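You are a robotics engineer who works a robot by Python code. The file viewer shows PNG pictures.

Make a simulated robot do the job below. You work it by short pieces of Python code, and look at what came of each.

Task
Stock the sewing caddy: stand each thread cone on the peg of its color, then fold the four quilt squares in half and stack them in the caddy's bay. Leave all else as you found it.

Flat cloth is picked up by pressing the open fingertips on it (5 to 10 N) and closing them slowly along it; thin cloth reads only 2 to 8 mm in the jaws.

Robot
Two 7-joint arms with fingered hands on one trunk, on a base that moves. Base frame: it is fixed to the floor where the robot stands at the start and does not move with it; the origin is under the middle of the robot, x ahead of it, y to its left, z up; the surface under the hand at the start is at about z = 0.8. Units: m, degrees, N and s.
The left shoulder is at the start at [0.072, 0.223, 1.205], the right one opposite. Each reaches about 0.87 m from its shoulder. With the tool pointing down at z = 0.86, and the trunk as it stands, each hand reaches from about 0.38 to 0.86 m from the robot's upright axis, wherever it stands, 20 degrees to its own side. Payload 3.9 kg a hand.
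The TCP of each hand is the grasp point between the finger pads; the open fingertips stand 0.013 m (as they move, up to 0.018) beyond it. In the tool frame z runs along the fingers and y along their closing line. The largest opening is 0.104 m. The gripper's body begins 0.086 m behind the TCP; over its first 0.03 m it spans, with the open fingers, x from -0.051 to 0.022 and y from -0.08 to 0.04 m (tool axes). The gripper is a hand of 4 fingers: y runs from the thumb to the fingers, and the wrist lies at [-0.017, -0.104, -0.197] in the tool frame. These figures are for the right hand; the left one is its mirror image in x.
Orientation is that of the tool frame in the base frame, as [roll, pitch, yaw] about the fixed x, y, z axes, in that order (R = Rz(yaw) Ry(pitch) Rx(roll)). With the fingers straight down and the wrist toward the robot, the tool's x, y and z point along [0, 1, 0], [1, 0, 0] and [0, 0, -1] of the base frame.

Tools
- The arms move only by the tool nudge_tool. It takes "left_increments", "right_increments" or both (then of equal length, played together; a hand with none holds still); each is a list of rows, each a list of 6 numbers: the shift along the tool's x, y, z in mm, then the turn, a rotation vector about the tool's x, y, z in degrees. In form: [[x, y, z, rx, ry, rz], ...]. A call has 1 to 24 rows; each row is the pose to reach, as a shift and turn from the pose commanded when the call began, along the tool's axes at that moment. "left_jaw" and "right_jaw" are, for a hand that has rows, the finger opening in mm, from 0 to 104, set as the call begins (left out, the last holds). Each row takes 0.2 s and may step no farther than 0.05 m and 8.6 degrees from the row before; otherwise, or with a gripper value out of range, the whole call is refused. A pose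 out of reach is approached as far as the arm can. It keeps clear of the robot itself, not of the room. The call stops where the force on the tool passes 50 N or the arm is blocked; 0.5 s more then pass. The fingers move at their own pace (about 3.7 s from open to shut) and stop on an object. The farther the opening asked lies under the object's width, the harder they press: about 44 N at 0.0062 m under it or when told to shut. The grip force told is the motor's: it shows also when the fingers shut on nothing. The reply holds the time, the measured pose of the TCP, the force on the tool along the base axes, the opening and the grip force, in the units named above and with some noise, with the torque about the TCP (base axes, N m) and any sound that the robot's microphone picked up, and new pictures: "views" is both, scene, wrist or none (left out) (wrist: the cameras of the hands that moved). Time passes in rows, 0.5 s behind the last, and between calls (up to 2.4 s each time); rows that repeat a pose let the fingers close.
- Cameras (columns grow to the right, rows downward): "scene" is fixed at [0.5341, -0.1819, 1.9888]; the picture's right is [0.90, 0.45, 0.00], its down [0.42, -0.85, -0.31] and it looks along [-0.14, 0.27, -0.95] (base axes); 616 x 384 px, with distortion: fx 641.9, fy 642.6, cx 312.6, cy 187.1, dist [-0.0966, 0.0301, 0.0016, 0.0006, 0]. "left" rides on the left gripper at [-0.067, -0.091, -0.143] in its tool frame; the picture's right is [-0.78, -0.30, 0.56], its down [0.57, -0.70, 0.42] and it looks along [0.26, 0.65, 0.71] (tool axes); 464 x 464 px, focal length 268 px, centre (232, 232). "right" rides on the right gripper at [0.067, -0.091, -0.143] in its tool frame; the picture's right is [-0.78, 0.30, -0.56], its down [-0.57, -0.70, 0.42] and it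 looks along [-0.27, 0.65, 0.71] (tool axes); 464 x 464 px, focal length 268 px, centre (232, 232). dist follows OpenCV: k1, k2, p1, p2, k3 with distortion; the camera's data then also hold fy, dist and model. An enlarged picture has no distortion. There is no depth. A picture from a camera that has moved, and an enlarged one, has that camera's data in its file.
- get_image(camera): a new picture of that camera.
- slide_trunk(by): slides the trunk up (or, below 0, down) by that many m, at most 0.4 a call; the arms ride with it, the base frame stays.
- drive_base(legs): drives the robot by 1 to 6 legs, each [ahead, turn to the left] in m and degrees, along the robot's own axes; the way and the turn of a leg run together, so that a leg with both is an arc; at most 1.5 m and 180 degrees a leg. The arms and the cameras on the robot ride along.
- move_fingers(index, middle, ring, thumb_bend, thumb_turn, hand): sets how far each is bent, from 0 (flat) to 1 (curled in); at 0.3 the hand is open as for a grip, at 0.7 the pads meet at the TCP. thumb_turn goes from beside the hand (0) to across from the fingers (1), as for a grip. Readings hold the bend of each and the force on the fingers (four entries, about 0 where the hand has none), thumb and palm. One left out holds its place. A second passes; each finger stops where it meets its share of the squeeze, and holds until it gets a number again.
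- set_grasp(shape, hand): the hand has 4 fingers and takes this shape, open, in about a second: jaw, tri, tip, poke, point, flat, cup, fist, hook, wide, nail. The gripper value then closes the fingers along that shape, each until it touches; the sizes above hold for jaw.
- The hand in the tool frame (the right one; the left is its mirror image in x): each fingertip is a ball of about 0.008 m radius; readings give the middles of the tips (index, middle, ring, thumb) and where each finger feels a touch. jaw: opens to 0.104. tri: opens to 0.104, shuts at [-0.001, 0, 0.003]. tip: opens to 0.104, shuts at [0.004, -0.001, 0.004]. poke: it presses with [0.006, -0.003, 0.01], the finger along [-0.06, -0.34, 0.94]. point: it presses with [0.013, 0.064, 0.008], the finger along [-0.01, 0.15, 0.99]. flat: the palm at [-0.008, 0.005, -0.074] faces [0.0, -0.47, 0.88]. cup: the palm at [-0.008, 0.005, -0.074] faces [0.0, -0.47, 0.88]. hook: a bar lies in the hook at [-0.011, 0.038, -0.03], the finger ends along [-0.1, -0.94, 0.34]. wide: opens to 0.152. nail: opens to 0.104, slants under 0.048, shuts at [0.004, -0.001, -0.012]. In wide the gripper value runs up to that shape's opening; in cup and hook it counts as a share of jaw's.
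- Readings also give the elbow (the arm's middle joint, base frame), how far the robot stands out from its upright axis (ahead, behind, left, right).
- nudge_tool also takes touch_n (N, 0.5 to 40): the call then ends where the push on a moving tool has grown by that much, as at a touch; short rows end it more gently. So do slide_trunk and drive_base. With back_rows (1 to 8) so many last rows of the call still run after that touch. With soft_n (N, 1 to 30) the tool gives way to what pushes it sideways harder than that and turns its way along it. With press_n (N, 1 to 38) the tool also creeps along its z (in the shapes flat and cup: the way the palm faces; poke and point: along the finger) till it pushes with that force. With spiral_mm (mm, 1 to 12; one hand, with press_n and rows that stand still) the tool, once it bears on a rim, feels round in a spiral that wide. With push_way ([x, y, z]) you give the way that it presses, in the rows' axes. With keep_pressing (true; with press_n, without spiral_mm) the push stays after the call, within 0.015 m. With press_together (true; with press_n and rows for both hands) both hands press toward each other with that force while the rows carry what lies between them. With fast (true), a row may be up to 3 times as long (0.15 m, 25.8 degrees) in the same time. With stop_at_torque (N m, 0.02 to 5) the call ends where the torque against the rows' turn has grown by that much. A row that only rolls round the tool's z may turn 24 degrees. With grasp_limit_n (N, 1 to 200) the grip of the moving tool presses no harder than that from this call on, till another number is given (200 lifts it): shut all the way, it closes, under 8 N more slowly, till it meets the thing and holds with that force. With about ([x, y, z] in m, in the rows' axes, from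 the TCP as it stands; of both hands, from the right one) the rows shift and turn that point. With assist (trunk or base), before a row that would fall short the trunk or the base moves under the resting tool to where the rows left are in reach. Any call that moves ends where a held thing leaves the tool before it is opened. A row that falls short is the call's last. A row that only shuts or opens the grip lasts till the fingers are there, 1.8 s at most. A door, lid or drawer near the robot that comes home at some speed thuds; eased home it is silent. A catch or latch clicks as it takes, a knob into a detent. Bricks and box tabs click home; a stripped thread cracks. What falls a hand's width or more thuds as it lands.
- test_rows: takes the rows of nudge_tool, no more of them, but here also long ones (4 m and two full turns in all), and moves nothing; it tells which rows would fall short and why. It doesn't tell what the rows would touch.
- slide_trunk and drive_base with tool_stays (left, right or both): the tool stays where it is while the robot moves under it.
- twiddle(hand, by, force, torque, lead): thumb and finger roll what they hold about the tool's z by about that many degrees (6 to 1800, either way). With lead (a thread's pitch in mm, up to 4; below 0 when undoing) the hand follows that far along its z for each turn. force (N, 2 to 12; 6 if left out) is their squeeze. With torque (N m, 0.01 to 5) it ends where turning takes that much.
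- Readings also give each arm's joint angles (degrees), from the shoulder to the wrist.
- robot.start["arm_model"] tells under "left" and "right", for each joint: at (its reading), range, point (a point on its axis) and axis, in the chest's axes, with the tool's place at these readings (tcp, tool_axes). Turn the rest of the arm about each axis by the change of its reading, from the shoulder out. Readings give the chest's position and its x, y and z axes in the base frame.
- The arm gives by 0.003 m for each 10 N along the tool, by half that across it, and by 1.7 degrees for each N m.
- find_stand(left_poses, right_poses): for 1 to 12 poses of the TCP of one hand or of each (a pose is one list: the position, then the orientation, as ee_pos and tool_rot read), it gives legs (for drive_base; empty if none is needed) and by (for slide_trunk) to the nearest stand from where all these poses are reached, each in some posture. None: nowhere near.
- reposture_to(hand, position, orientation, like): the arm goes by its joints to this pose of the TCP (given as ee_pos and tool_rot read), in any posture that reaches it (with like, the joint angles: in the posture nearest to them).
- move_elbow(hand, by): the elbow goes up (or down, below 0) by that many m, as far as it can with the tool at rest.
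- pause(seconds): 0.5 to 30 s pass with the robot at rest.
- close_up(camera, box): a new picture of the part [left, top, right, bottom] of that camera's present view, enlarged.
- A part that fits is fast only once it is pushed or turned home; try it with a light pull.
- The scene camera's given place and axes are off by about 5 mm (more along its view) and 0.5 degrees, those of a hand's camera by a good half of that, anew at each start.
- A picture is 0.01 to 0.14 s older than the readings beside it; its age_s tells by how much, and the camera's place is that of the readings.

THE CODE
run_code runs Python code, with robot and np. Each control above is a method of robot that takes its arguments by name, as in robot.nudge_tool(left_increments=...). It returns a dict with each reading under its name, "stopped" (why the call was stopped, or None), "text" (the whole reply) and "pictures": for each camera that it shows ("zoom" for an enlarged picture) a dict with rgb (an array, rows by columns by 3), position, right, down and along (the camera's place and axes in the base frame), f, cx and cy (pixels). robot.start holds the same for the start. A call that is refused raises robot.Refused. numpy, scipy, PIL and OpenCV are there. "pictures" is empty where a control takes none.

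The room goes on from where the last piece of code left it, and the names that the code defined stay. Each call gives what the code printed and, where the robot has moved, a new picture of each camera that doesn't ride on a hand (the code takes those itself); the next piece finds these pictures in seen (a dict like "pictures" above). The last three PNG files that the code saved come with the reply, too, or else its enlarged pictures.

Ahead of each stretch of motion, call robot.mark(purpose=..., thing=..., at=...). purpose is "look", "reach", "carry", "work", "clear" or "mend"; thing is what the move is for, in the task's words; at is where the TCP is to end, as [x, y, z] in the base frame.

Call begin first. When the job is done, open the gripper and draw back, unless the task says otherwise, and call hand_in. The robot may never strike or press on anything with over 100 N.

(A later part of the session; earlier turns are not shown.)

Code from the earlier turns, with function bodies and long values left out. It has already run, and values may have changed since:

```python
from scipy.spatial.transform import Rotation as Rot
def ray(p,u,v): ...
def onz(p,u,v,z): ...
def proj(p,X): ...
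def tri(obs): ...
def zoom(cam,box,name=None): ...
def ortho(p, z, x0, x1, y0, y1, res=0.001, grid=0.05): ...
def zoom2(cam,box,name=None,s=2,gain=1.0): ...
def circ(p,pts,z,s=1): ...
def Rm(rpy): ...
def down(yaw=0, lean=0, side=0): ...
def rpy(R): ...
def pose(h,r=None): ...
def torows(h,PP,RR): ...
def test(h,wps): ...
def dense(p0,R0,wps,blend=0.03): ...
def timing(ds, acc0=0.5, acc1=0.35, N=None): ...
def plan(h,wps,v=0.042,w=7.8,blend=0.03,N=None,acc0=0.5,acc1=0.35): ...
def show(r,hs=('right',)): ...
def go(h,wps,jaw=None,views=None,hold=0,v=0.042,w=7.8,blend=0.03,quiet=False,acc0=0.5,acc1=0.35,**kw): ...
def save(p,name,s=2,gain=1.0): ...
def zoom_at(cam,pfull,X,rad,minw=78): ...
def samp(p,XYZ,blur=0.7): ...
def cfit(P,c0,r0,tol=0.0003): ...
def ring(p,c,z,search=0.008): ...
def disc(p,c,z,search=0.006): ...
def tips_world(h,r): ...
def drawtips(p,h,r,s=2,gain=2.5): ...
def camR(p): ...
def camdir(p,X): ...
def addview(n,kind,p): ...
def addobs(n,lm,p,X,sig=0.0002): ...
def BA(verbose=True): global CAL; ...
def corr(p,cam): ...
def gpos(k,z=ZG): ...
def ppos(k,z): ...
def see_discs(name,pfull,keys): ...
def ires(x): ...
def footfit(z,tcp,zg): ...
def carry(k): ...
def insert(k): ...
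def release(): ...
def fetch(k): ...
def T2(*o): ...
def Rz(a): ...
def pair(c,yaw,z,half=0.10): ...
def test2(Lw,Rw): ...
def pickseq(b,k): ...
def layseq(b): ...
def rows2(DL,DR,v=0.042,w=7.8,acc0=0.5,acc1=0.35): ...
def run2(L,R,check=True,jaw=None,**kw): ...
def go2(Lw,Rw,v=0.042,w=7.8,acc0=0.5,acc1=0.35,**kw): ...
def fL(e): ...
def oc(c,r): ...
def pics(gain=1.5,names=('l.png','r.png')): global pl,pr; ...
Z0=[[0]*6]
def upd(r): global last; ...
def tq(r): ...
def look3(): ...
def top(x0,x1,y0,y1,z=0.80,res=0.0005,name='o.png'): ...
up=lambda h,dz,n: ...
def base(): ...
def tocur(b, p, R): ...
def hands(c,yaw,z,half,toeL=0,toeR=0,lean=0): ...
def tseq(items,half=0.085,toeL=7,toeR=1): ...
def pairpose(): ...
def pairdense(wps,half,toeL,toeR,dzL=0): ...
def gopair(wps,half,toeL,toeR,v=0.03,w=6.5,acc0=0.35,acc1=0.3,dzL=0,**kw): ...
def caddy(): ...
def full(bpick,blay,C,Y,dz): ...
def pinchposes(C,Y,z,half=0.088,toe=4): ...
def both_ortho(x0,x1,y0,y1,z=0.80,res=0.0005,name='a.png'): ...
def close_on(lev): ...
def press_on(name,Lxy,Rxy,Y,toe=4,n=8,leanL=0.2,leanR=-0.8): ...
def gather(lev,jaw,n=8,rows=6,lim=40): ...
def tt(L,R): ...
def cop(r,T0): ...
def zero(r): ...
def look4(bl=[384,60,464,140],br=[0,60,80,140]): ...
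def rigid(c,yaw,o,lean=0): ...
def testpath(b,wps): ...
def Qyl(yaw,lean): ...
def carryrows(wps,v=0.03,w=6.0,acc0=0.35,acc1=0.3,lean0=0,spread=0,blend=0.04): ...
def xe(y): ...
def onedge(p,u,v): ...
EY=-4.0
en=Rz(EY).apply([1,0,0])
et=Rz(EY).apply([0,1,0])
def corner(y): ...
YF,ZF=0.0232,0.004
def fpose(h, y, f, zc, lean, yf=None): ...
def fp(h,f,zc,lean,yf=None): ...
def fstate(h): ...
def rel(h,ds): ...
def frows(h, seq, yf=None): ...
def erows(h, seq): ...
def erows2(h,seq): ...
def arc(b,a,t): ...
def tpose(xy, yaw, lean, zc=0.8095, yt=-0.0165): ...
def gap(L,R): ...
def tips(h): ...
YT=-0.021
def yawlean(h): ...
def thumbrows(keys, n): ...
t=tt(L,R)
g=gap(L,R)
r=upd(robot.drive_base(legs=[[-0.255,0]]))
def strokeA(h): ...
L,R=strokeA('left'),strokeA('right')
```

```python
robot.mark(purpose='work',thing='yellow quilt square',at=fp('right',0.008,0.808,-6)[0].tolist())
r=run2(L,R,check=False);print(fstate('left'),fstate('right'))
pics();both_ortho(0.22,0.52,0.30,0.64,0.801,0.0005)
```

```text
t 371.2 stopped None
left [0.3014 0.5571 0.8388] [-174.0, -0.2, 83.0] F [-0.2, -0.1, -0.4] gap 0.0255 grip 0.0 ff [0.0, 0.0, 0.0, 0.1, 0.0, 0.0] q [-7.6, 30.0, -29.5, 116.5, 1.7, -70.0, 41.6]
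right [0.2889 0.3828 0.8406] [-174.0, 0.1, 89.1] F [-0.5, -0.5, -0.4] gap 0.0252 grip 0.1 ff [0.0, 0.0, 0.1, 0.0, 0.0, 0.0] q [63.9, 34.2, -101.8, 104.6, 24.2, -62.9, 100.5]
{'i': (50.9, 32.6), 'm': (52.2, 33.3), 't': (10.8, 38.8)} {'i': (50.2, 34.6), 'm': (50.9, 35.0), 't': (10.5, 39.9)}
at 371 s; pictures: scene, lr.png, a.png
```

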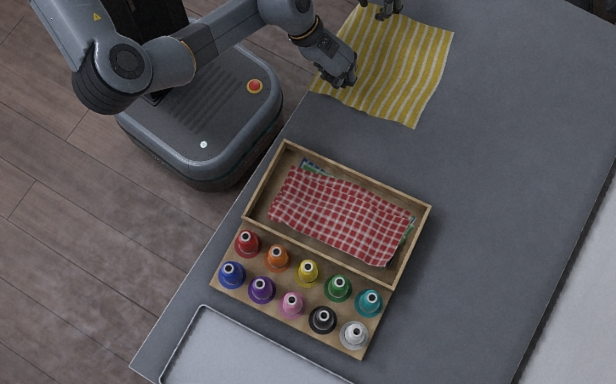

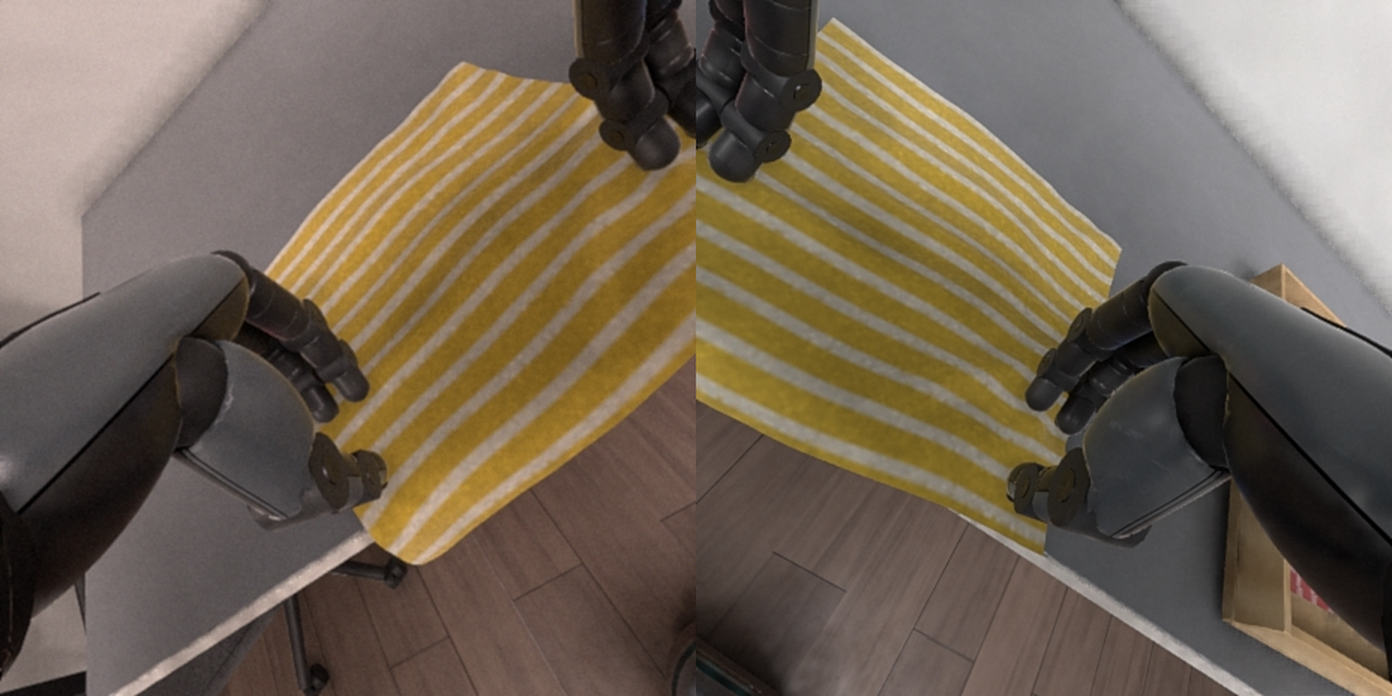

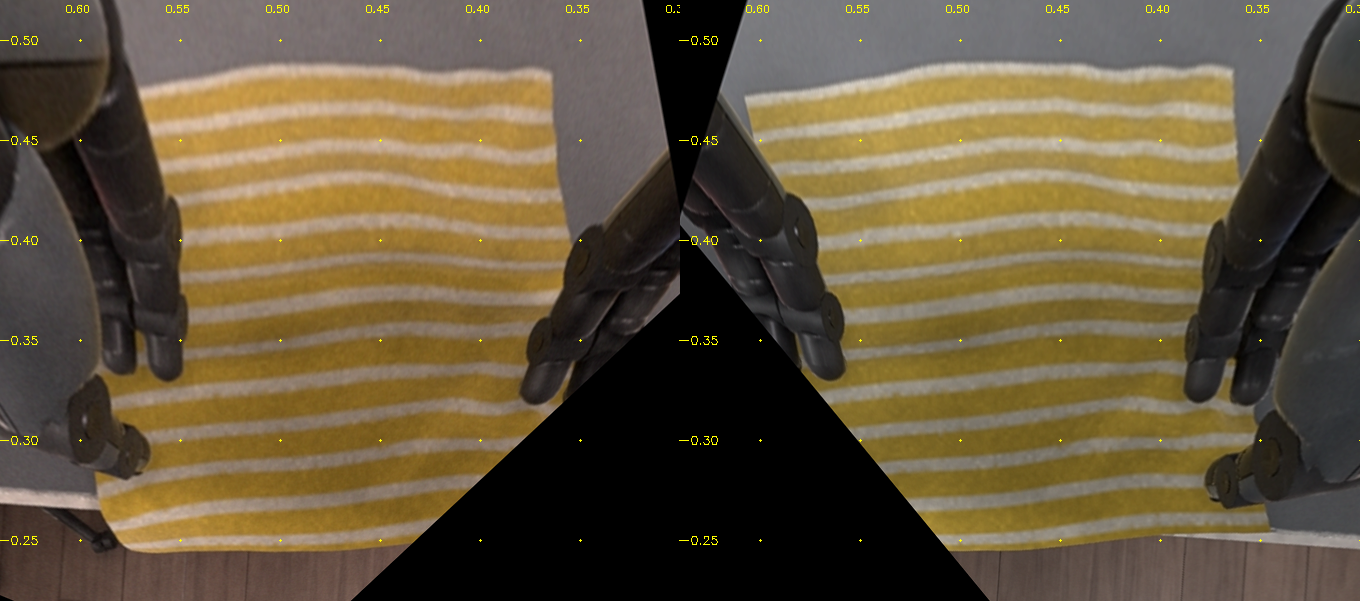

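```python
YY={'left':0.561,'right':0.387};EO={'left':-0.002,'right':-0.002}
def fxy(xy,zc,yaw,lean):
    Q=down(yaw,lean);return np.r_[xy,zc]-Q.apply([0,YF,ZF]),Q
PL,PR=np.array([0.395,0.5635]),np.array([0.404,0.3895])
robot.mark(purpose='reach',thing='yellow quilt square',at=fxy(PR,0.807,6,-6)[0].tolist())
r=go2([fxy(PL-[0.008,0],0.832,0,-6)+(0.02,),fxy(PL,0.8075,0,-6)],[fxy(PR-[0.008,0],0.832,6,-6)+(0.02,),fxy(PR,0.8075,6,-6)],v=0.022,acc0=0.6,acc1=0.25,jaw=31)
r=run2(Z0*3,Z0*3,check=False,press_n=5);print(fstate('left'),fstate('right'));tq(r)
pics()
```

```text
t 373.1 stopped None
left [0.3732 0.5633 0.8135] [-173.9, 0.2, 90.1] F [0.2, -0.3, 0.8] gap 0.0311 grip 0.1 ff [0.0, 0.0, 0.0, 0.0, 0.0, 0.0] q [3.0, 26.3, -27.8, 100.5, 3.1, -67.3, 45.6]
right [0.382  0.3874 0.8137] [-173.9, 0.1, 96.0] F [-0.2, -0.1, -0.1] gap 0.0314 grip 0.1 ff [0.0, 0.0, 0.0, 0.0, 0.0, 0.1] q [66.5, 24.4, -101.3, 80.7, 34.3, -46.9, 84.9]
t 374.2 stopped None
left [0.3737 0.5632 0.8136] [-174.4, 0.3, 90.2] F [0.6, 0.5, 5.1] gap 0.0303 grip 0.1 ff [0.0, 0.1, 0.0, 0.1, 0.0, 0.1] q [2.9, 26.2, -27.8, 100.3, 2.8, -66.8, 45.7]
right [0.3824 0.3876 0.8133] [-174.3, 0.0, 96.0] F [0.4, -0.5, 6.6] gap 0.0314 grip 0.0 ff [0.1, 0.0, 0.1, 0.0, 0.0, 0.0] q [66.2, 24.3, -101.2, 80.4, 33.6, -46.7, 85.2]
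{'i': (124.4, 6.9), 'm': (124.1, 6.7), 't': (78.3, 12.5)} {'i': (144.6, 6.8), 'm': (147.3, 7.1), 't': (100.2, 12.7)}
{'left_wrist_torque': [0.02, -0.14, 0.03], 'left_fingertips': [[-0.0086, 0.0214, 0.0047], [0.0111, 0.0225, 0.0047], [0.0297, -0.0067, -0.0538], [-0.0006, -0.0246, 0.0035]], 'right_wrist_torque': [0.05, -0.21, -0.03], 'right_fingertips': [[0.0091, 0.0231, 0.0042], [-0.0111, 0.0222, 0.004], [-0.0304, -0.0068, -0.0535], [0.0001, -0.0239, 0.003]]}
at 374 s; pictures: scene, lr.png
```

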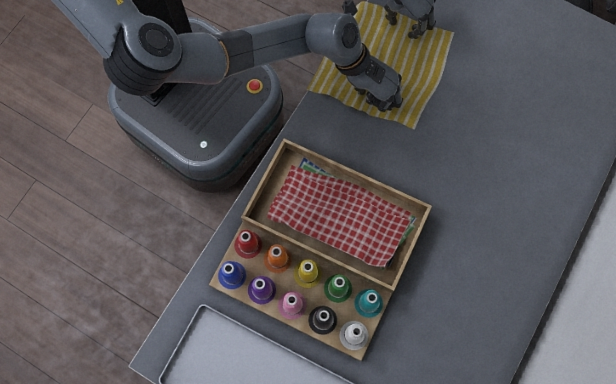

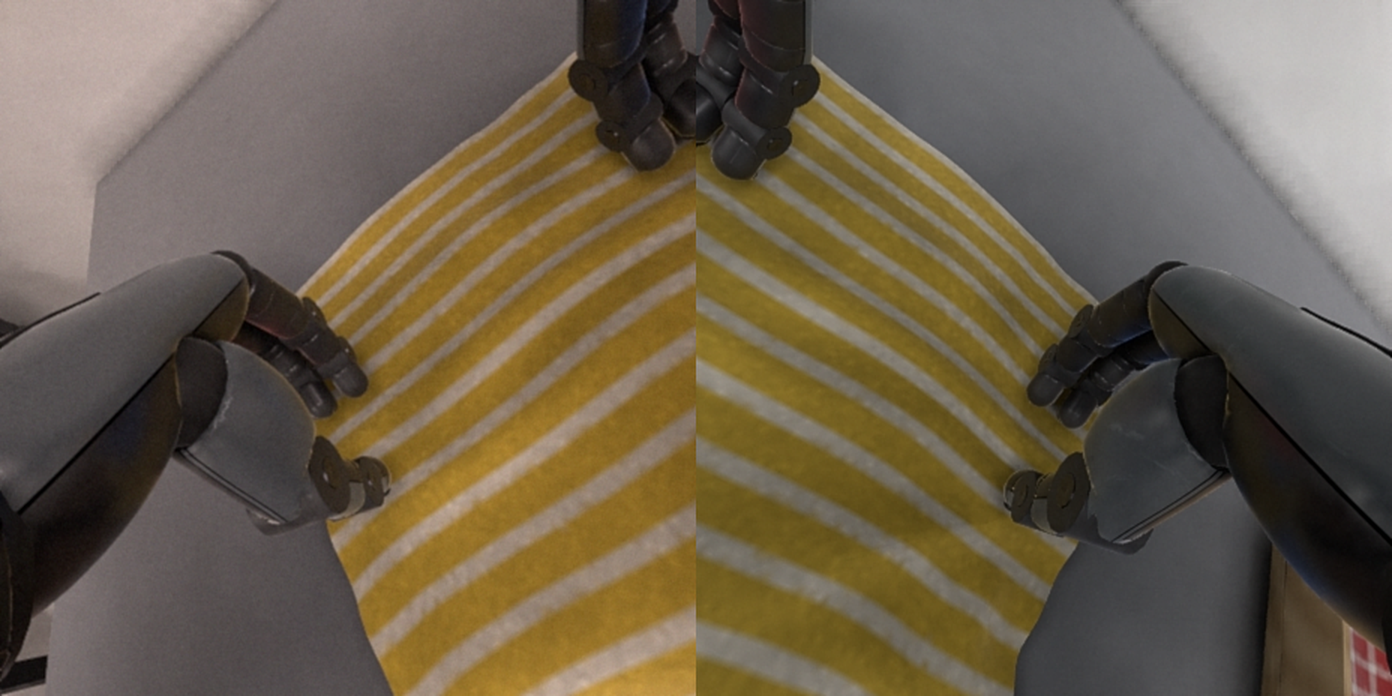

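```python
def strokeB(h):
    p0,R0=pose(h);yaw0,l0_=yawlean(h);fl=np.array([0,YF,ZF]);F0=p0+R0.apply(fl)
    F1=corner(YY[h])+en*(0.028+EO[h]);F1[2]=F0[2];D=np.linalg.norm(F1-F0);yaw1=EY+(-3 if h=='left' else 3);PP=[];RR=[]
    prof=[(0.05,0,-6),(0.14,0,-6),(0.27,0,-6),(0.41,0,-6),(0.55,0,-6),(0.69,0,-6),(0.82,0,-6),(0.93,0,-5.5),(1,0.006,-3),(1,0.003,2),(1,0.002,9),(1,0.001,16),(1,0.0005,23),(1,0,28),(1,0,30)]
    for u,rest,l in prof:
        F=F0+(F1-F0)*(u*(D-0.006)/D if u<1 else (D-rest)/D);Q=down(yaw0+(yaw1-yaw0)*u,l);PP.append(F-Q.apply(fl));RR.append(Q)
    return torows(h,PP,RR)
L,R=strokeB('left'),strokeB('right');g=gap(L,R);print(tt(L,R),g)
robot.mark(purpose='work',thing='yellow quilt square',at=fp('right',0.028,0.807,30)[0].tolist())
r=run2(L,R);print(fstate('left'),fstate('right'));tq(r)
pics();look3();zy=top(0.22,0.44,0.28,0.66,0.801,0.0004)
```

```text
every row is in reach [0.05  0.05  0.05  0.05  0.05  0.05  0.05  0.051 0.052 0.053 0.055 0.056
 0.058 0.058 0.059]
t 377.7 stopped None
left [0.2738 0.5622 0.7976] [150.5, 0.2, 82.8] F [0.0, 0.3, 2.2] gap 0.0322 grip 0.0 ff [0.1, 0.0, 0.0, 0.0, 0.0, 0.0] q [-32.8, 13.8, -17.2, 98.8, -91.9, -12.7, 103.2]
right [0.2627 0.3854 0.7997] [149.7, -0.1, 88.9] F [-0.7, -0.3, 6.9] gap 0.0307 grip 0.1 ff [0.0, 0.0, 0.1, 0.0, 0.1, 0.1] q [48.0, 27.6, -113.8, 91.6, -31.2, -77.9, 128.5]
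{'i': (24.6, 5.5), 'm': (26.2, 6.2), 't': (-16.3, -17.6)} {'i': (25.1, 7.0), 'm': (29.0, 8.4), 't': (-14.4, -14.9)}
{'left_wrist_torque': [-0.01, 0.01, 0.01], 'left_fingertips': [[-0.0083, 0.0227, 0.0038], [0.0108, 0.0236, 0.0034], [0.0297, -0.0067, -0.0538], [-0.0006, -0.0246, 0.0035]], 'right_wrist_torque': [-0.05, -0.08, 0.03], 'right_fingertips': [[0.0089, 0.0217, 0.0042], [-0.0112, 0.0249, 0.0045], [-0.0304, -0.0068, -0.0535], [0.0001, -0.0239, 0.003]]}
at 378 s; pictures: scene, lr.png, a.png, o.png
```

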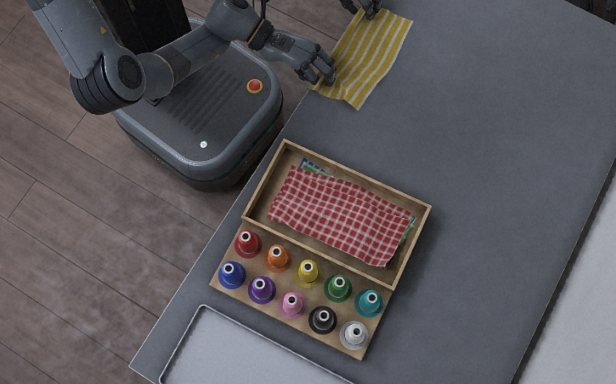

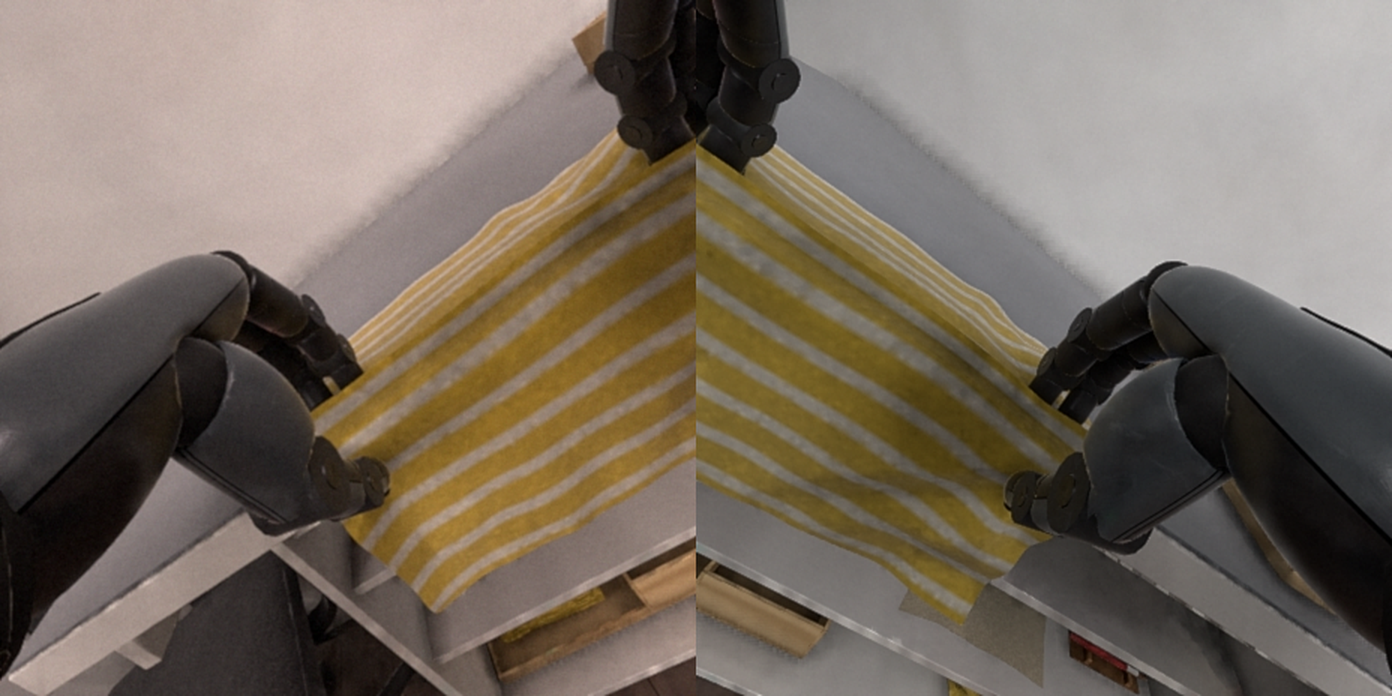

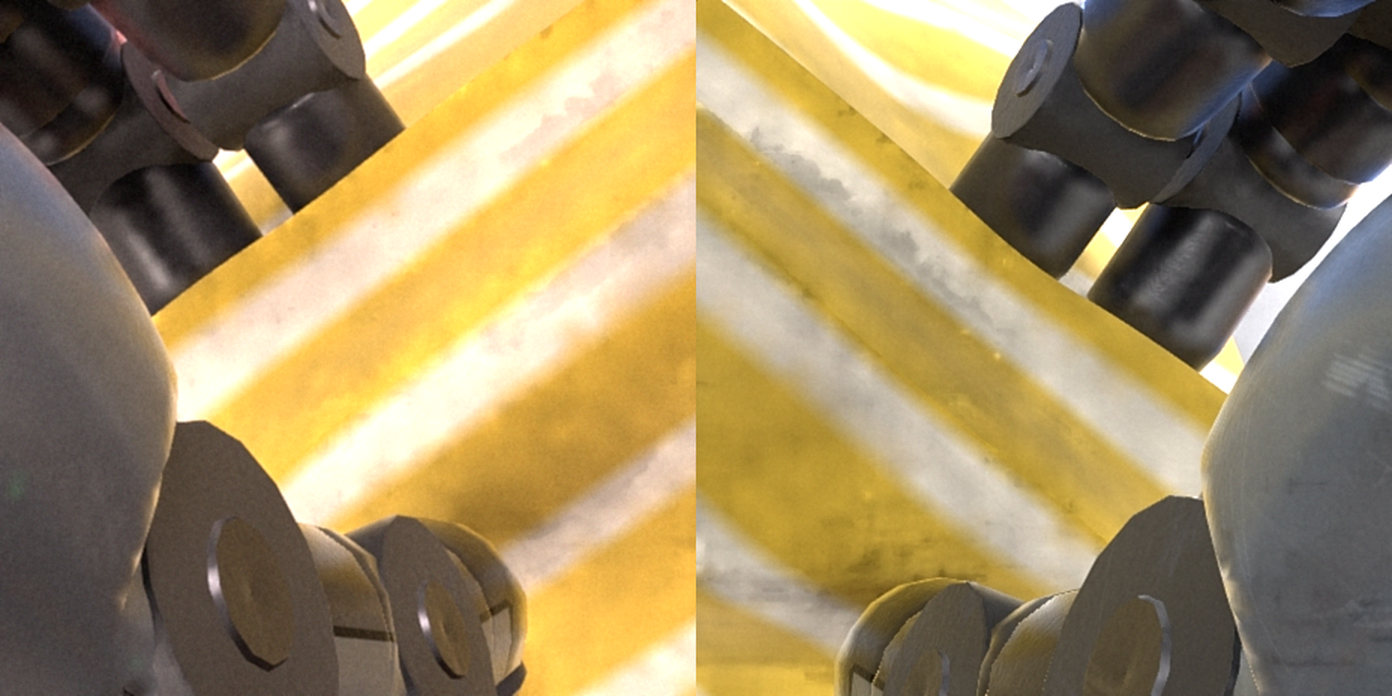

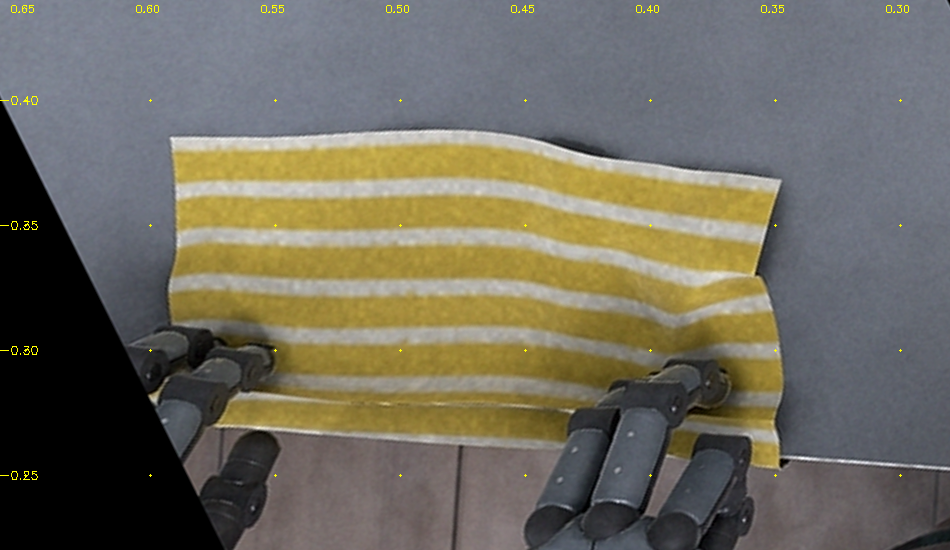

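```python
robot.mark(purpose='work',thing='yellow quilt square',at=(pose('right')[0]-en*0.015+[0,0,0.009]).tolist())
us=[0,0,0.1,0.2,0.3,0.4,0.5,0.6,0.68,0.76,0.86,0.97,1.08,1.2,1.32]
seq=[(-0.011*u,0.0065*u+0.002*max(0,u-1.0),10*min(u,1.1)) for u in us]
L,R=erows('left',seq),erows('right',seq);print(tt(L,R))
r=run2(L,R,check=False,jaw=0,grasp_limit_n=10);print(fstate('left'),fstate('right'));tq(r)
pics();look3()
```

```text
every row is in reach
t 382.8 stopped None
left [0.2606 0.5629 0.8065] [139.6, -0.6, 82.8] F [-0.4, -0.4, 0.1] gap 0.0078 grip 9.8 ff [0.0, 0.1, 0.0, 0.1, 0.0, 0.0] q [-29.6, 29.1, -26.7, 96.5, -110.9, -30.9, 134.2]
right [0.2484 0.3866 0.8053] [139.3, 0.5, 89.2] F [0.0, -0.1, 0.6] gap 0.0111 grip 9.6 ff [0.1, 0.0, 0.0, 0.1, 0.0, 0.0] q [44.7, 25.0, -116.6, 87.0, -41.6, -85.8, 132.2]
{'i': (1.2, 11.3), 'm': (1.7, 13.1), 't': (-10.8, 3.7)} {'i': (0.7, 10.6), 'm': (1.9, 12.6), 't': (-11.4, 2.7)}
{'left_wrist_torque': [-0.04, -0.01, 0.03], 'left_fingertips': [[-0.0074, 0.0118, 0.0037], [0.0113, 0.0125, 0.0021], [0.0299, -0.0052, -0.0638], [-0.0011, -0.0026, 0.0015]], 'right_wrist_torque': [-0.01, 0.09, 0.03], 'right_fingertips': [[0.0078, 0.0117, 0.003], [-0.0105, 0.013, 0.0017], [-0.0305, -0.0044, -0.0632], [0.0009, -0.003, 0.0008]]}
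at 383 s; pictures: scene, lr.png, a.png
```

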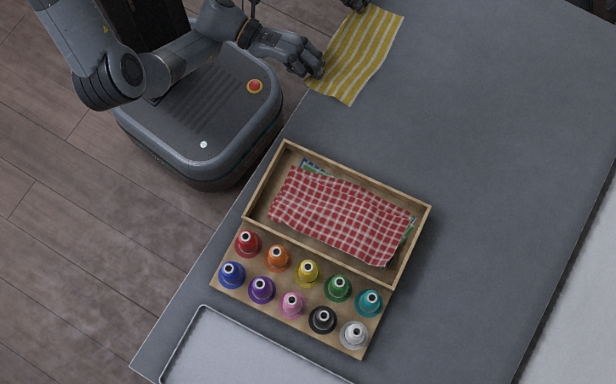

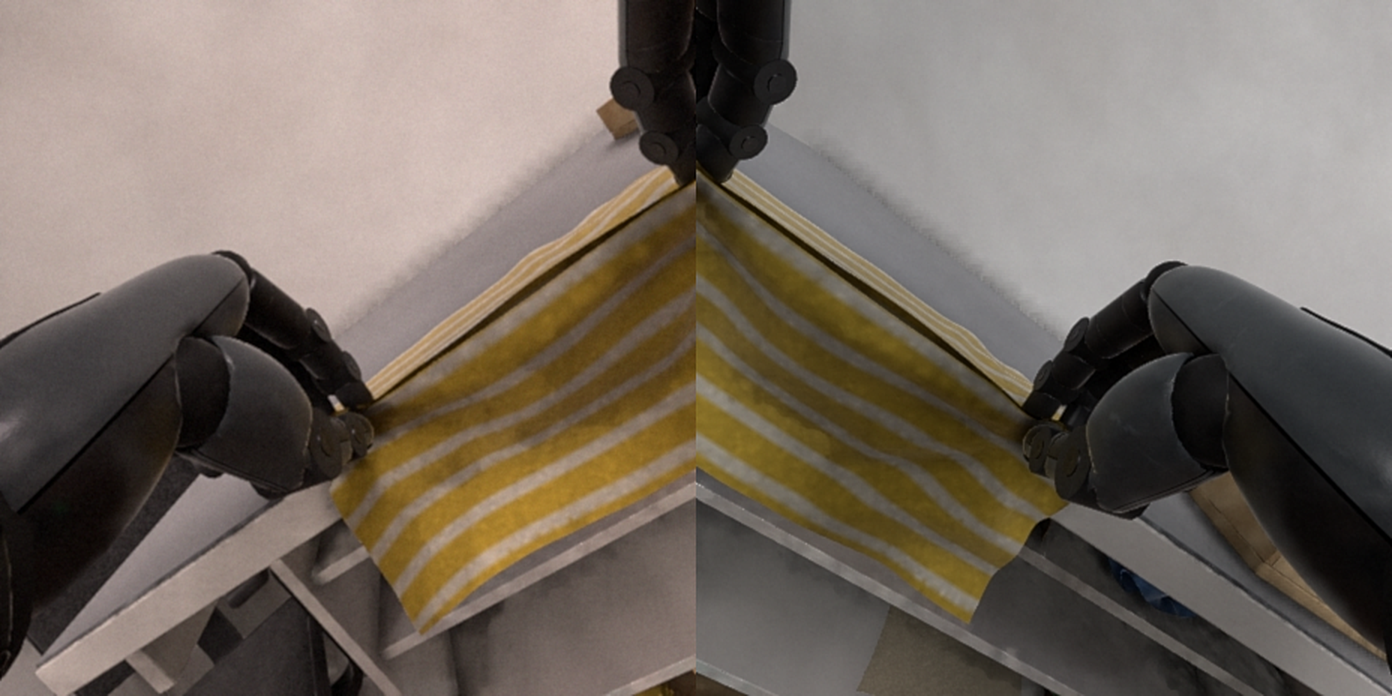

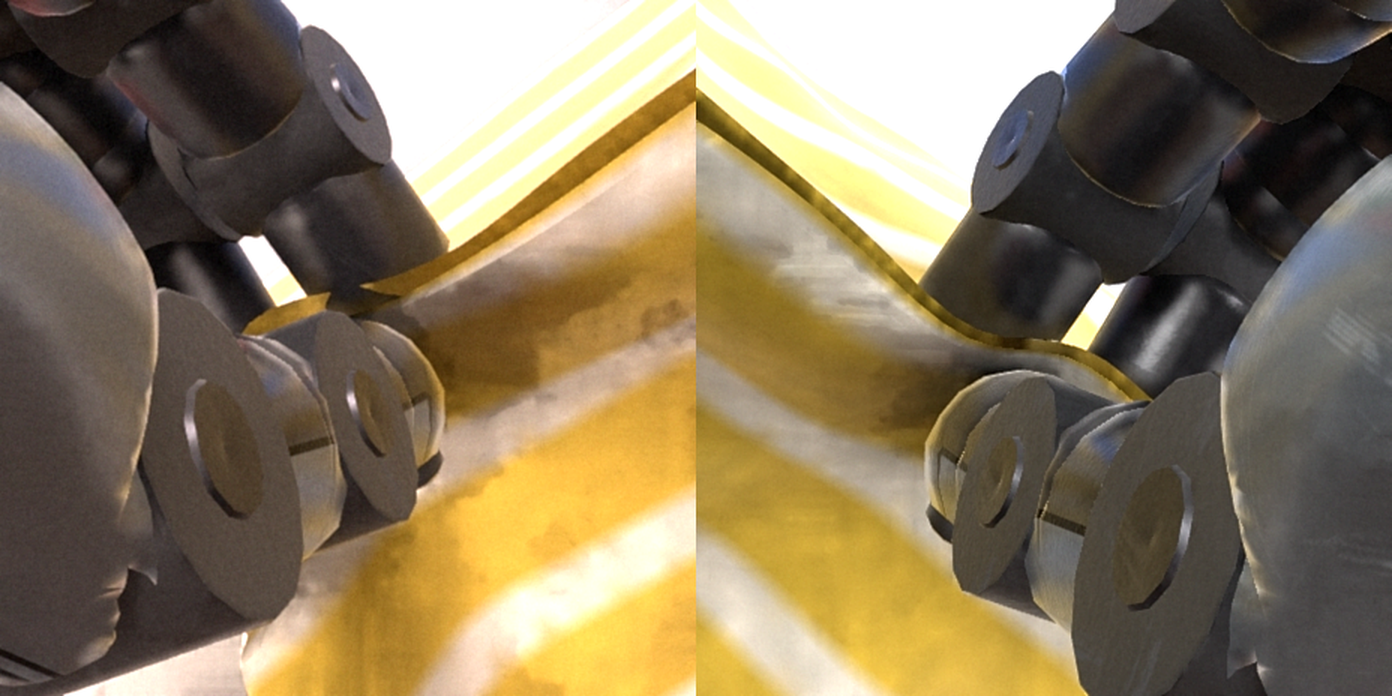

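```python
robot.mark(purpose='work',thing='yellow quilt square',at=[0.30,0.39,0.95])
seq=[(0.0,0.004,0,0.001),(0.001,0.011,-2,0.002),(0.003,0.021,-5,0.003),(0.005,0.032,-9,0.003),(0.007,0.042,-12,0.003)]
r=run2(erows2('left',seq),erows2('right',seq));tq(r)
pics();look3()
```

```text
t 384.8 stopped None
left [0.2665 0.5591 0.8482] [151.3, 0.0, 82.7] F [-0.2, 0.2, -0.2] gap 0.0081 grip 10.3 ff [0.0, 0.1, 0.0, 0.1, 0.0, 0.1] q [-37.7, 10.6, -20.9, 111.3, -62.5, -16.8, 67.4]
right [0.256  0.3879 0.8476] [151.3, -0.1, 89.3] F [-0.3, -0.2, 0.3] gap 0.0092 grip 10.2 ff [0.0, 0.0, 0.0, 0.1, 0.0, 0.0] q [50.6, 32.2, -111.3, 103.3, -28.0, -80.9, 122.3]
{'left_wrist_torque': [-0.06, 0.0, -0.02], 'left_fingertips': [[-0.0074, 0.0118, 0.0037], [0.0113, 0.0125, 0.0021], [0.0299, -0.0052, -0.0638], [-0.0011, -0.0026, 0.0015]], 'right_wrist_torque': [0.01, 0.01, 0.03], 'right_fingertips': [[0.0078, 0.0117, 0.003], [-0.011, 0.012, 0.0029], [-0.0298, -0.0045, -0.0646], [-0.0001, -0.003, -0.0005]]}
at 385 s; pictures: scene, lr.png, a.png
```

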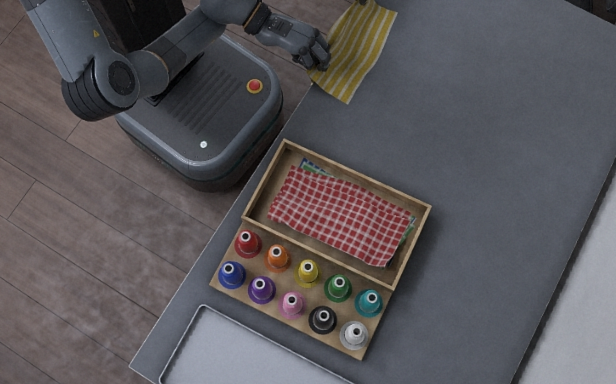

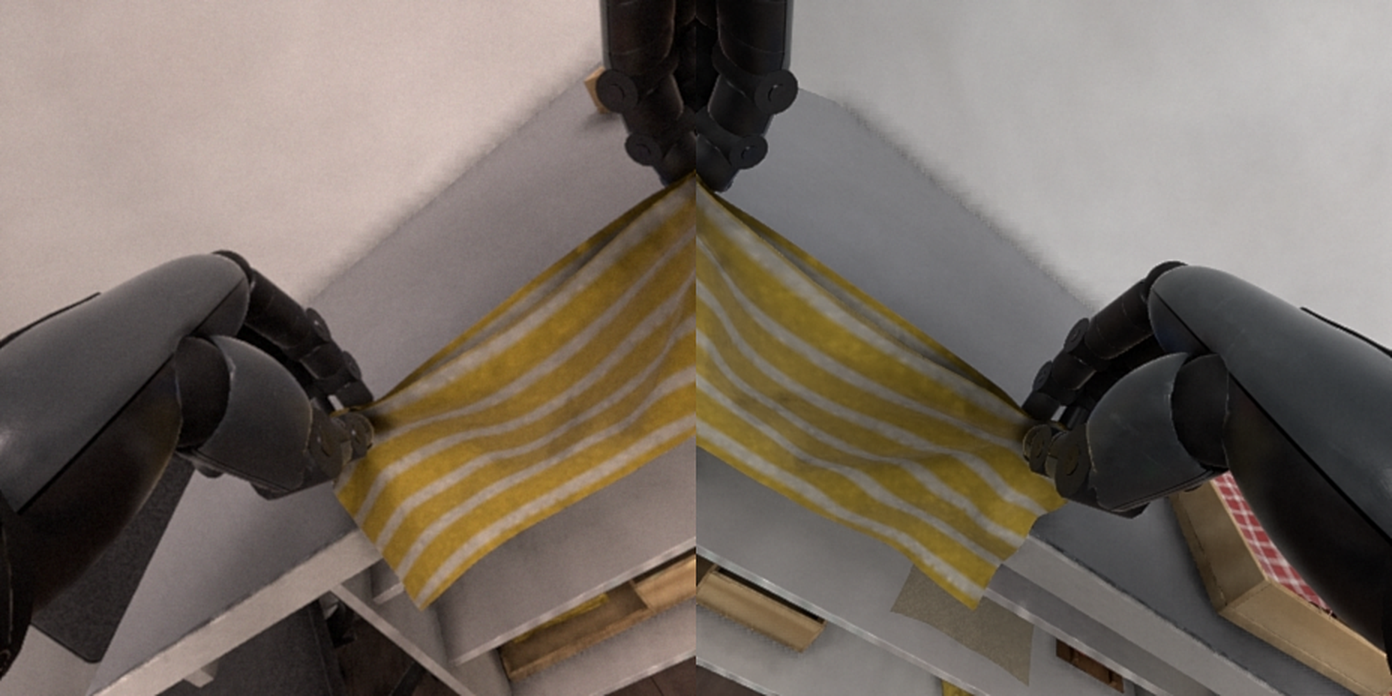

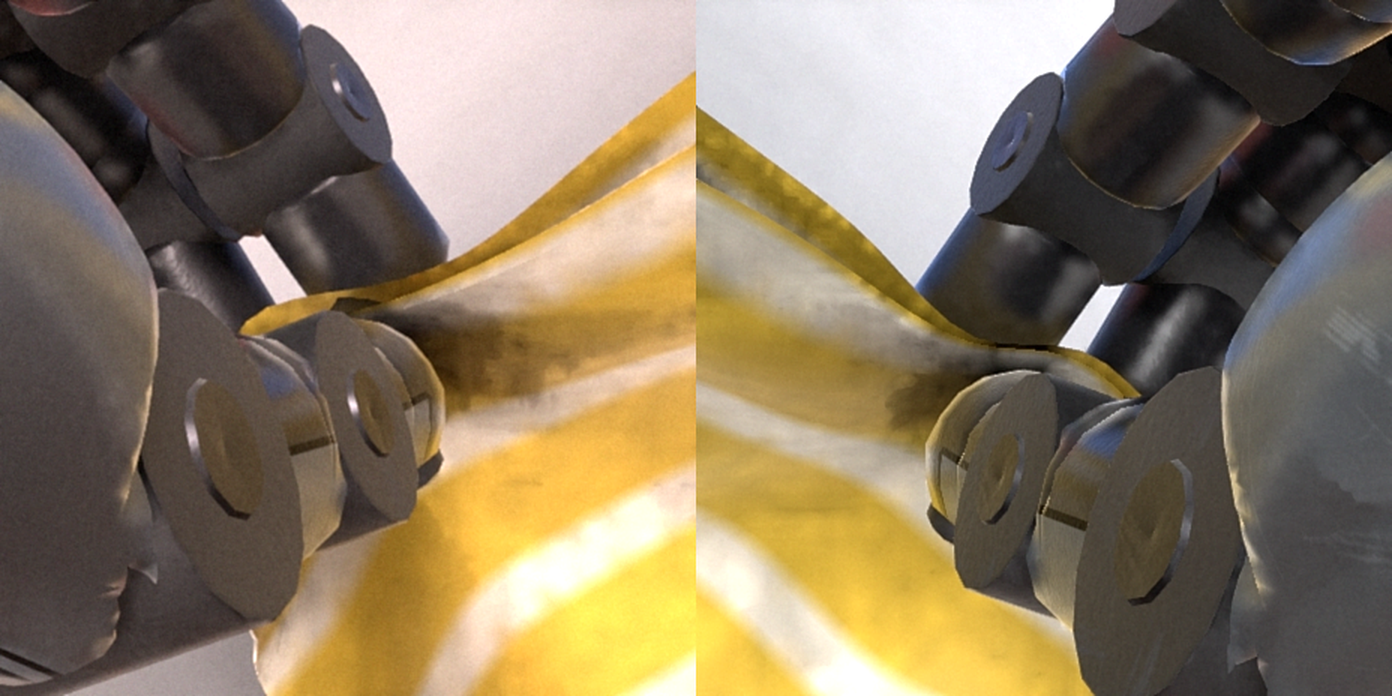

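```python
def erows3(h,seq):
    p0,R0=pose(h)
    return torows(h,[p0+en*a+[0,0,b]+et*d for a,b,c,d in seq],[Rot.from_rotvec(-et*np.radians(c))*R0 for a,b,c,d in seq])
seq=[(0.001,0.006,-1.5,0),(0.003,0.018,-4.5,0),(0.006,0.035,-8.5,0.001),(0.009,0.054,-12.5,0.004),(0.014,0.072,-16,0.01),(0.022,0.088,-19,0.02),(0.033,0.099,-21,0.034),(0.044,0.106,-22,0.048),(0.052,0.109,-22.5,0.058),(0.055,0.11,-22.5,0.062)]
r=run2(erows3('left',seq),erows3('right',seq));tq(r)
pics();look3()
c0,y0,h0=pairpose();print(c0,y0,h0)
(l0,Rl0),(r0,Rr0)=pose('left'),pose('right');Q0=Qyl(y0,6)
oL=(Q0.inv().apply(l0-c0),Q0.inv()*Rl0);oR=(Q0.inv().apply(r0-c0),Q0.inv()*Rr0)
wps=[((0.47,0.32,0.955),-55,6),((0.440,0.28,0.935),-84,8),((0.434,0.245,0.905),-88,7),((0.434,0.18,0.895),-89,2),((0.434,0.13,0.875),-89,0),((0.434,0.088,0.855),-89,-4)]
for a,t in [(0.16,-14),(0.15,-12),(0.14,-16),(0.17,-10)]:
    b=arc(base(),a,t);print(a,t,np.round(b,3),testpath(b,wps))
```

```text
t 387.7 stopped None
left [0.3267 0.6176 0.9581] [174.1, 1.1, 82.9] F [-0.3, -0.2, 0.1] gap 0.0081 grip 9.9 ff [0.0, 0.0, 0.0, 0.0, 0.0, 0.0] q [-13.9, 39.5, -15.0, 133.4, 9.1, -68.4, 38.8]
right [0.3156 0.447  0.9577] [173.7, -1.4, 89.0] F [-0.3, -0.4, -0.3] gap 0.0092 grip 10.0 ff [0.0, 0.1, 0.0, 0.0, 0.0, 0.0] q [65.9, 29.8, -91.0, 111.3, 18.8, -77.9, 100.1]
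{'left_wrist_torque': [0.02, -0.04, 0.01], 'left_fingertips': [[-0.0074, 0.0118, 0.0037], [0.0113, 0.0125, 0.0021], [0.0299, -0.0052, -0.0638], [-0.0011, -0.0026, 0.0015]], 'right_wrist_torque': [0.03, -0.06, 0.02], 'right_fingertips': [[0.0078, 0.0117, 0.003], [-0.011, 0.012, 0.0029], [-0.0298, -0.0045, -0.0646], [-0.0001, -0.003, -0.0005]]}
[0.3211 0.5323 0.9579] -3.7226727500411405 0.08548036324209206
0.16 -14 [ -0.033   0.387 -24.7  ] every row is in reach
0.15 -12 [ -0.042   0.393 -22.7  ] every row is in reach
0.14 -16 [ -0.053   0.391 -26.7  ] every row is in reach
0.17 -10 [ -0.022   0.39  -20.7  ] right hand would fall short: row 2, 3 (row 2: joint 6, 7 at its end (1 is at the shoulder); short by 0.007 m and 4.0 degrees; another posture of the arm reaches the last
at 388 s; pictures: scene, lr.png, a.png
```

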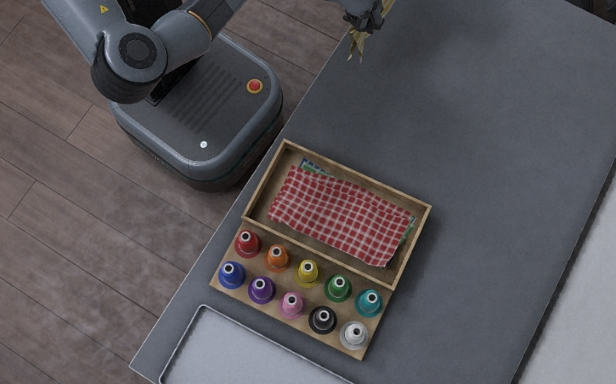

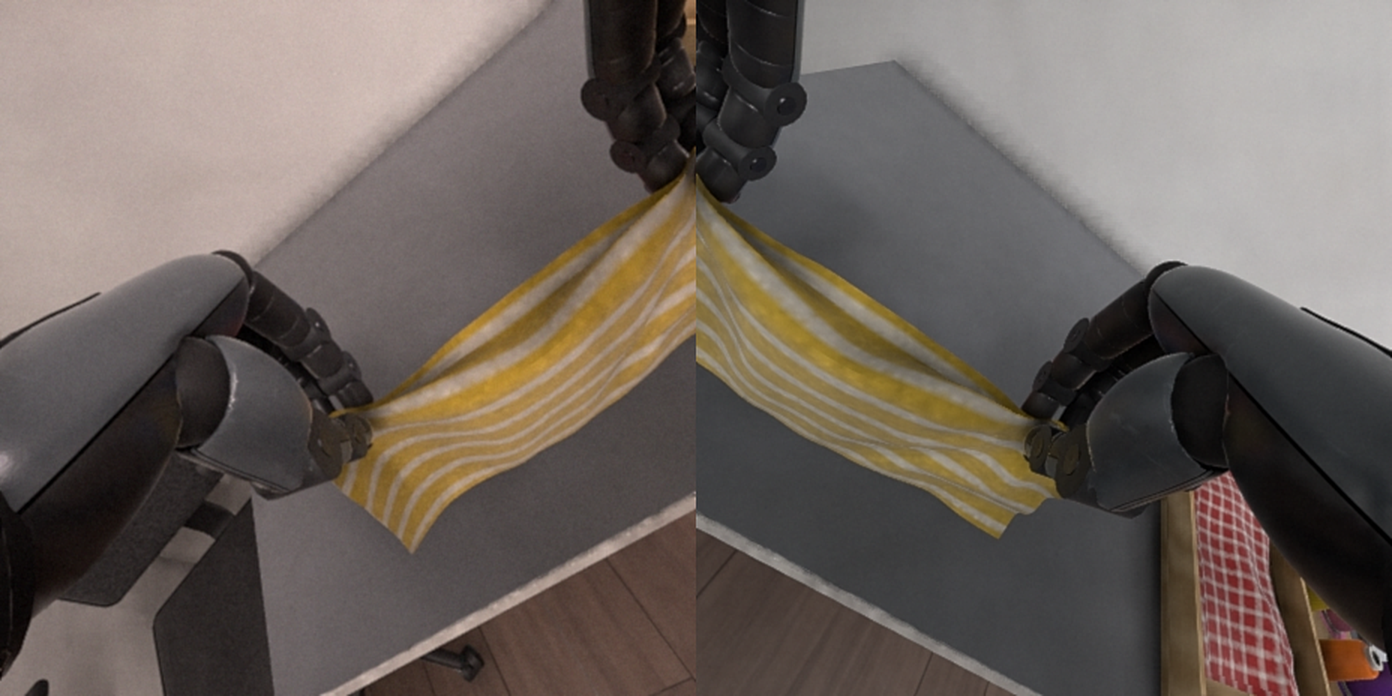

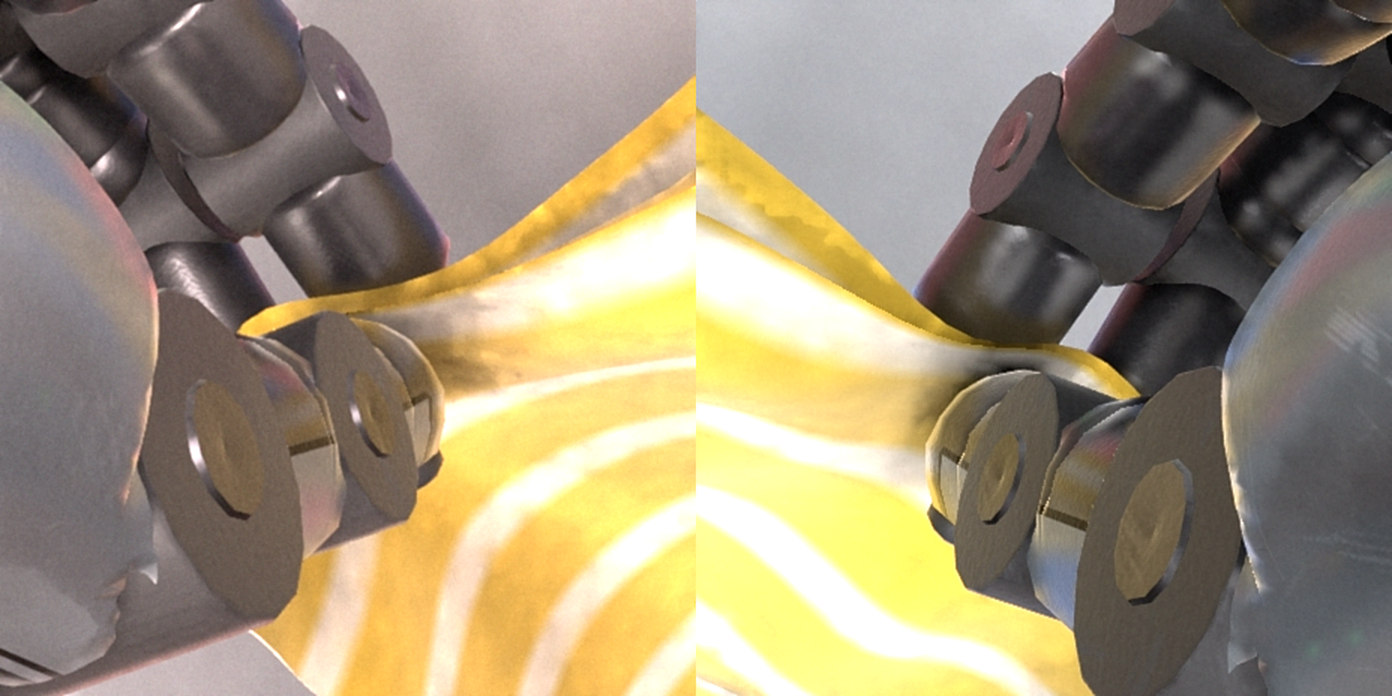

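```python
robot.mark(purpose='carry',thing='yellow quilt square',at=[0.44,0.28,0.958])
r=upd(robot.drive_base(legs=[[0.15,-14]]));show(r,('left','right'));print(base(),pairpose())
pics();zs=corr(zoom2('scene',[320,50,490,156],'b.png',s=2,gain=1.5),'scene')
both_ortho(0.24,0.62,-0.04,0.30,0.84,0.0006)
```

```text
t 390.2 stopped None
left [0.4954 0.4453 0.9585] [174.0, 1.4, 69.1] F [0.0, -0.1, 0.2] gap 0.0081 grip 10.2 ff [0.1, 0.1, 0.0, 0.0, 0.1, 0.0] q [-14.1, 39.5, -14.8, 133.5, 9.3, -68.1, 38.8]
right [0.4438 0.2813 0.9576] [173.7, -1.4, 75.2] F [-0.4, 0.3, -0.4] gap 0.0092 grip 9.9 ff [0.0, 0.1, 0.0, 0.0, 0.0, 0.1] q [65.8, 29.9, -91.0, 111.3, 18.7, -77.8, 100.1]
[-0.0432, 0.397, -24.5] (array([0.4696, 0.3633, 0.9581]), np.float64(-17.4653556430149), np.float64(0.08596301530309415))
at 391 s; pictures: scene, lr.png, b.png, a.png
```

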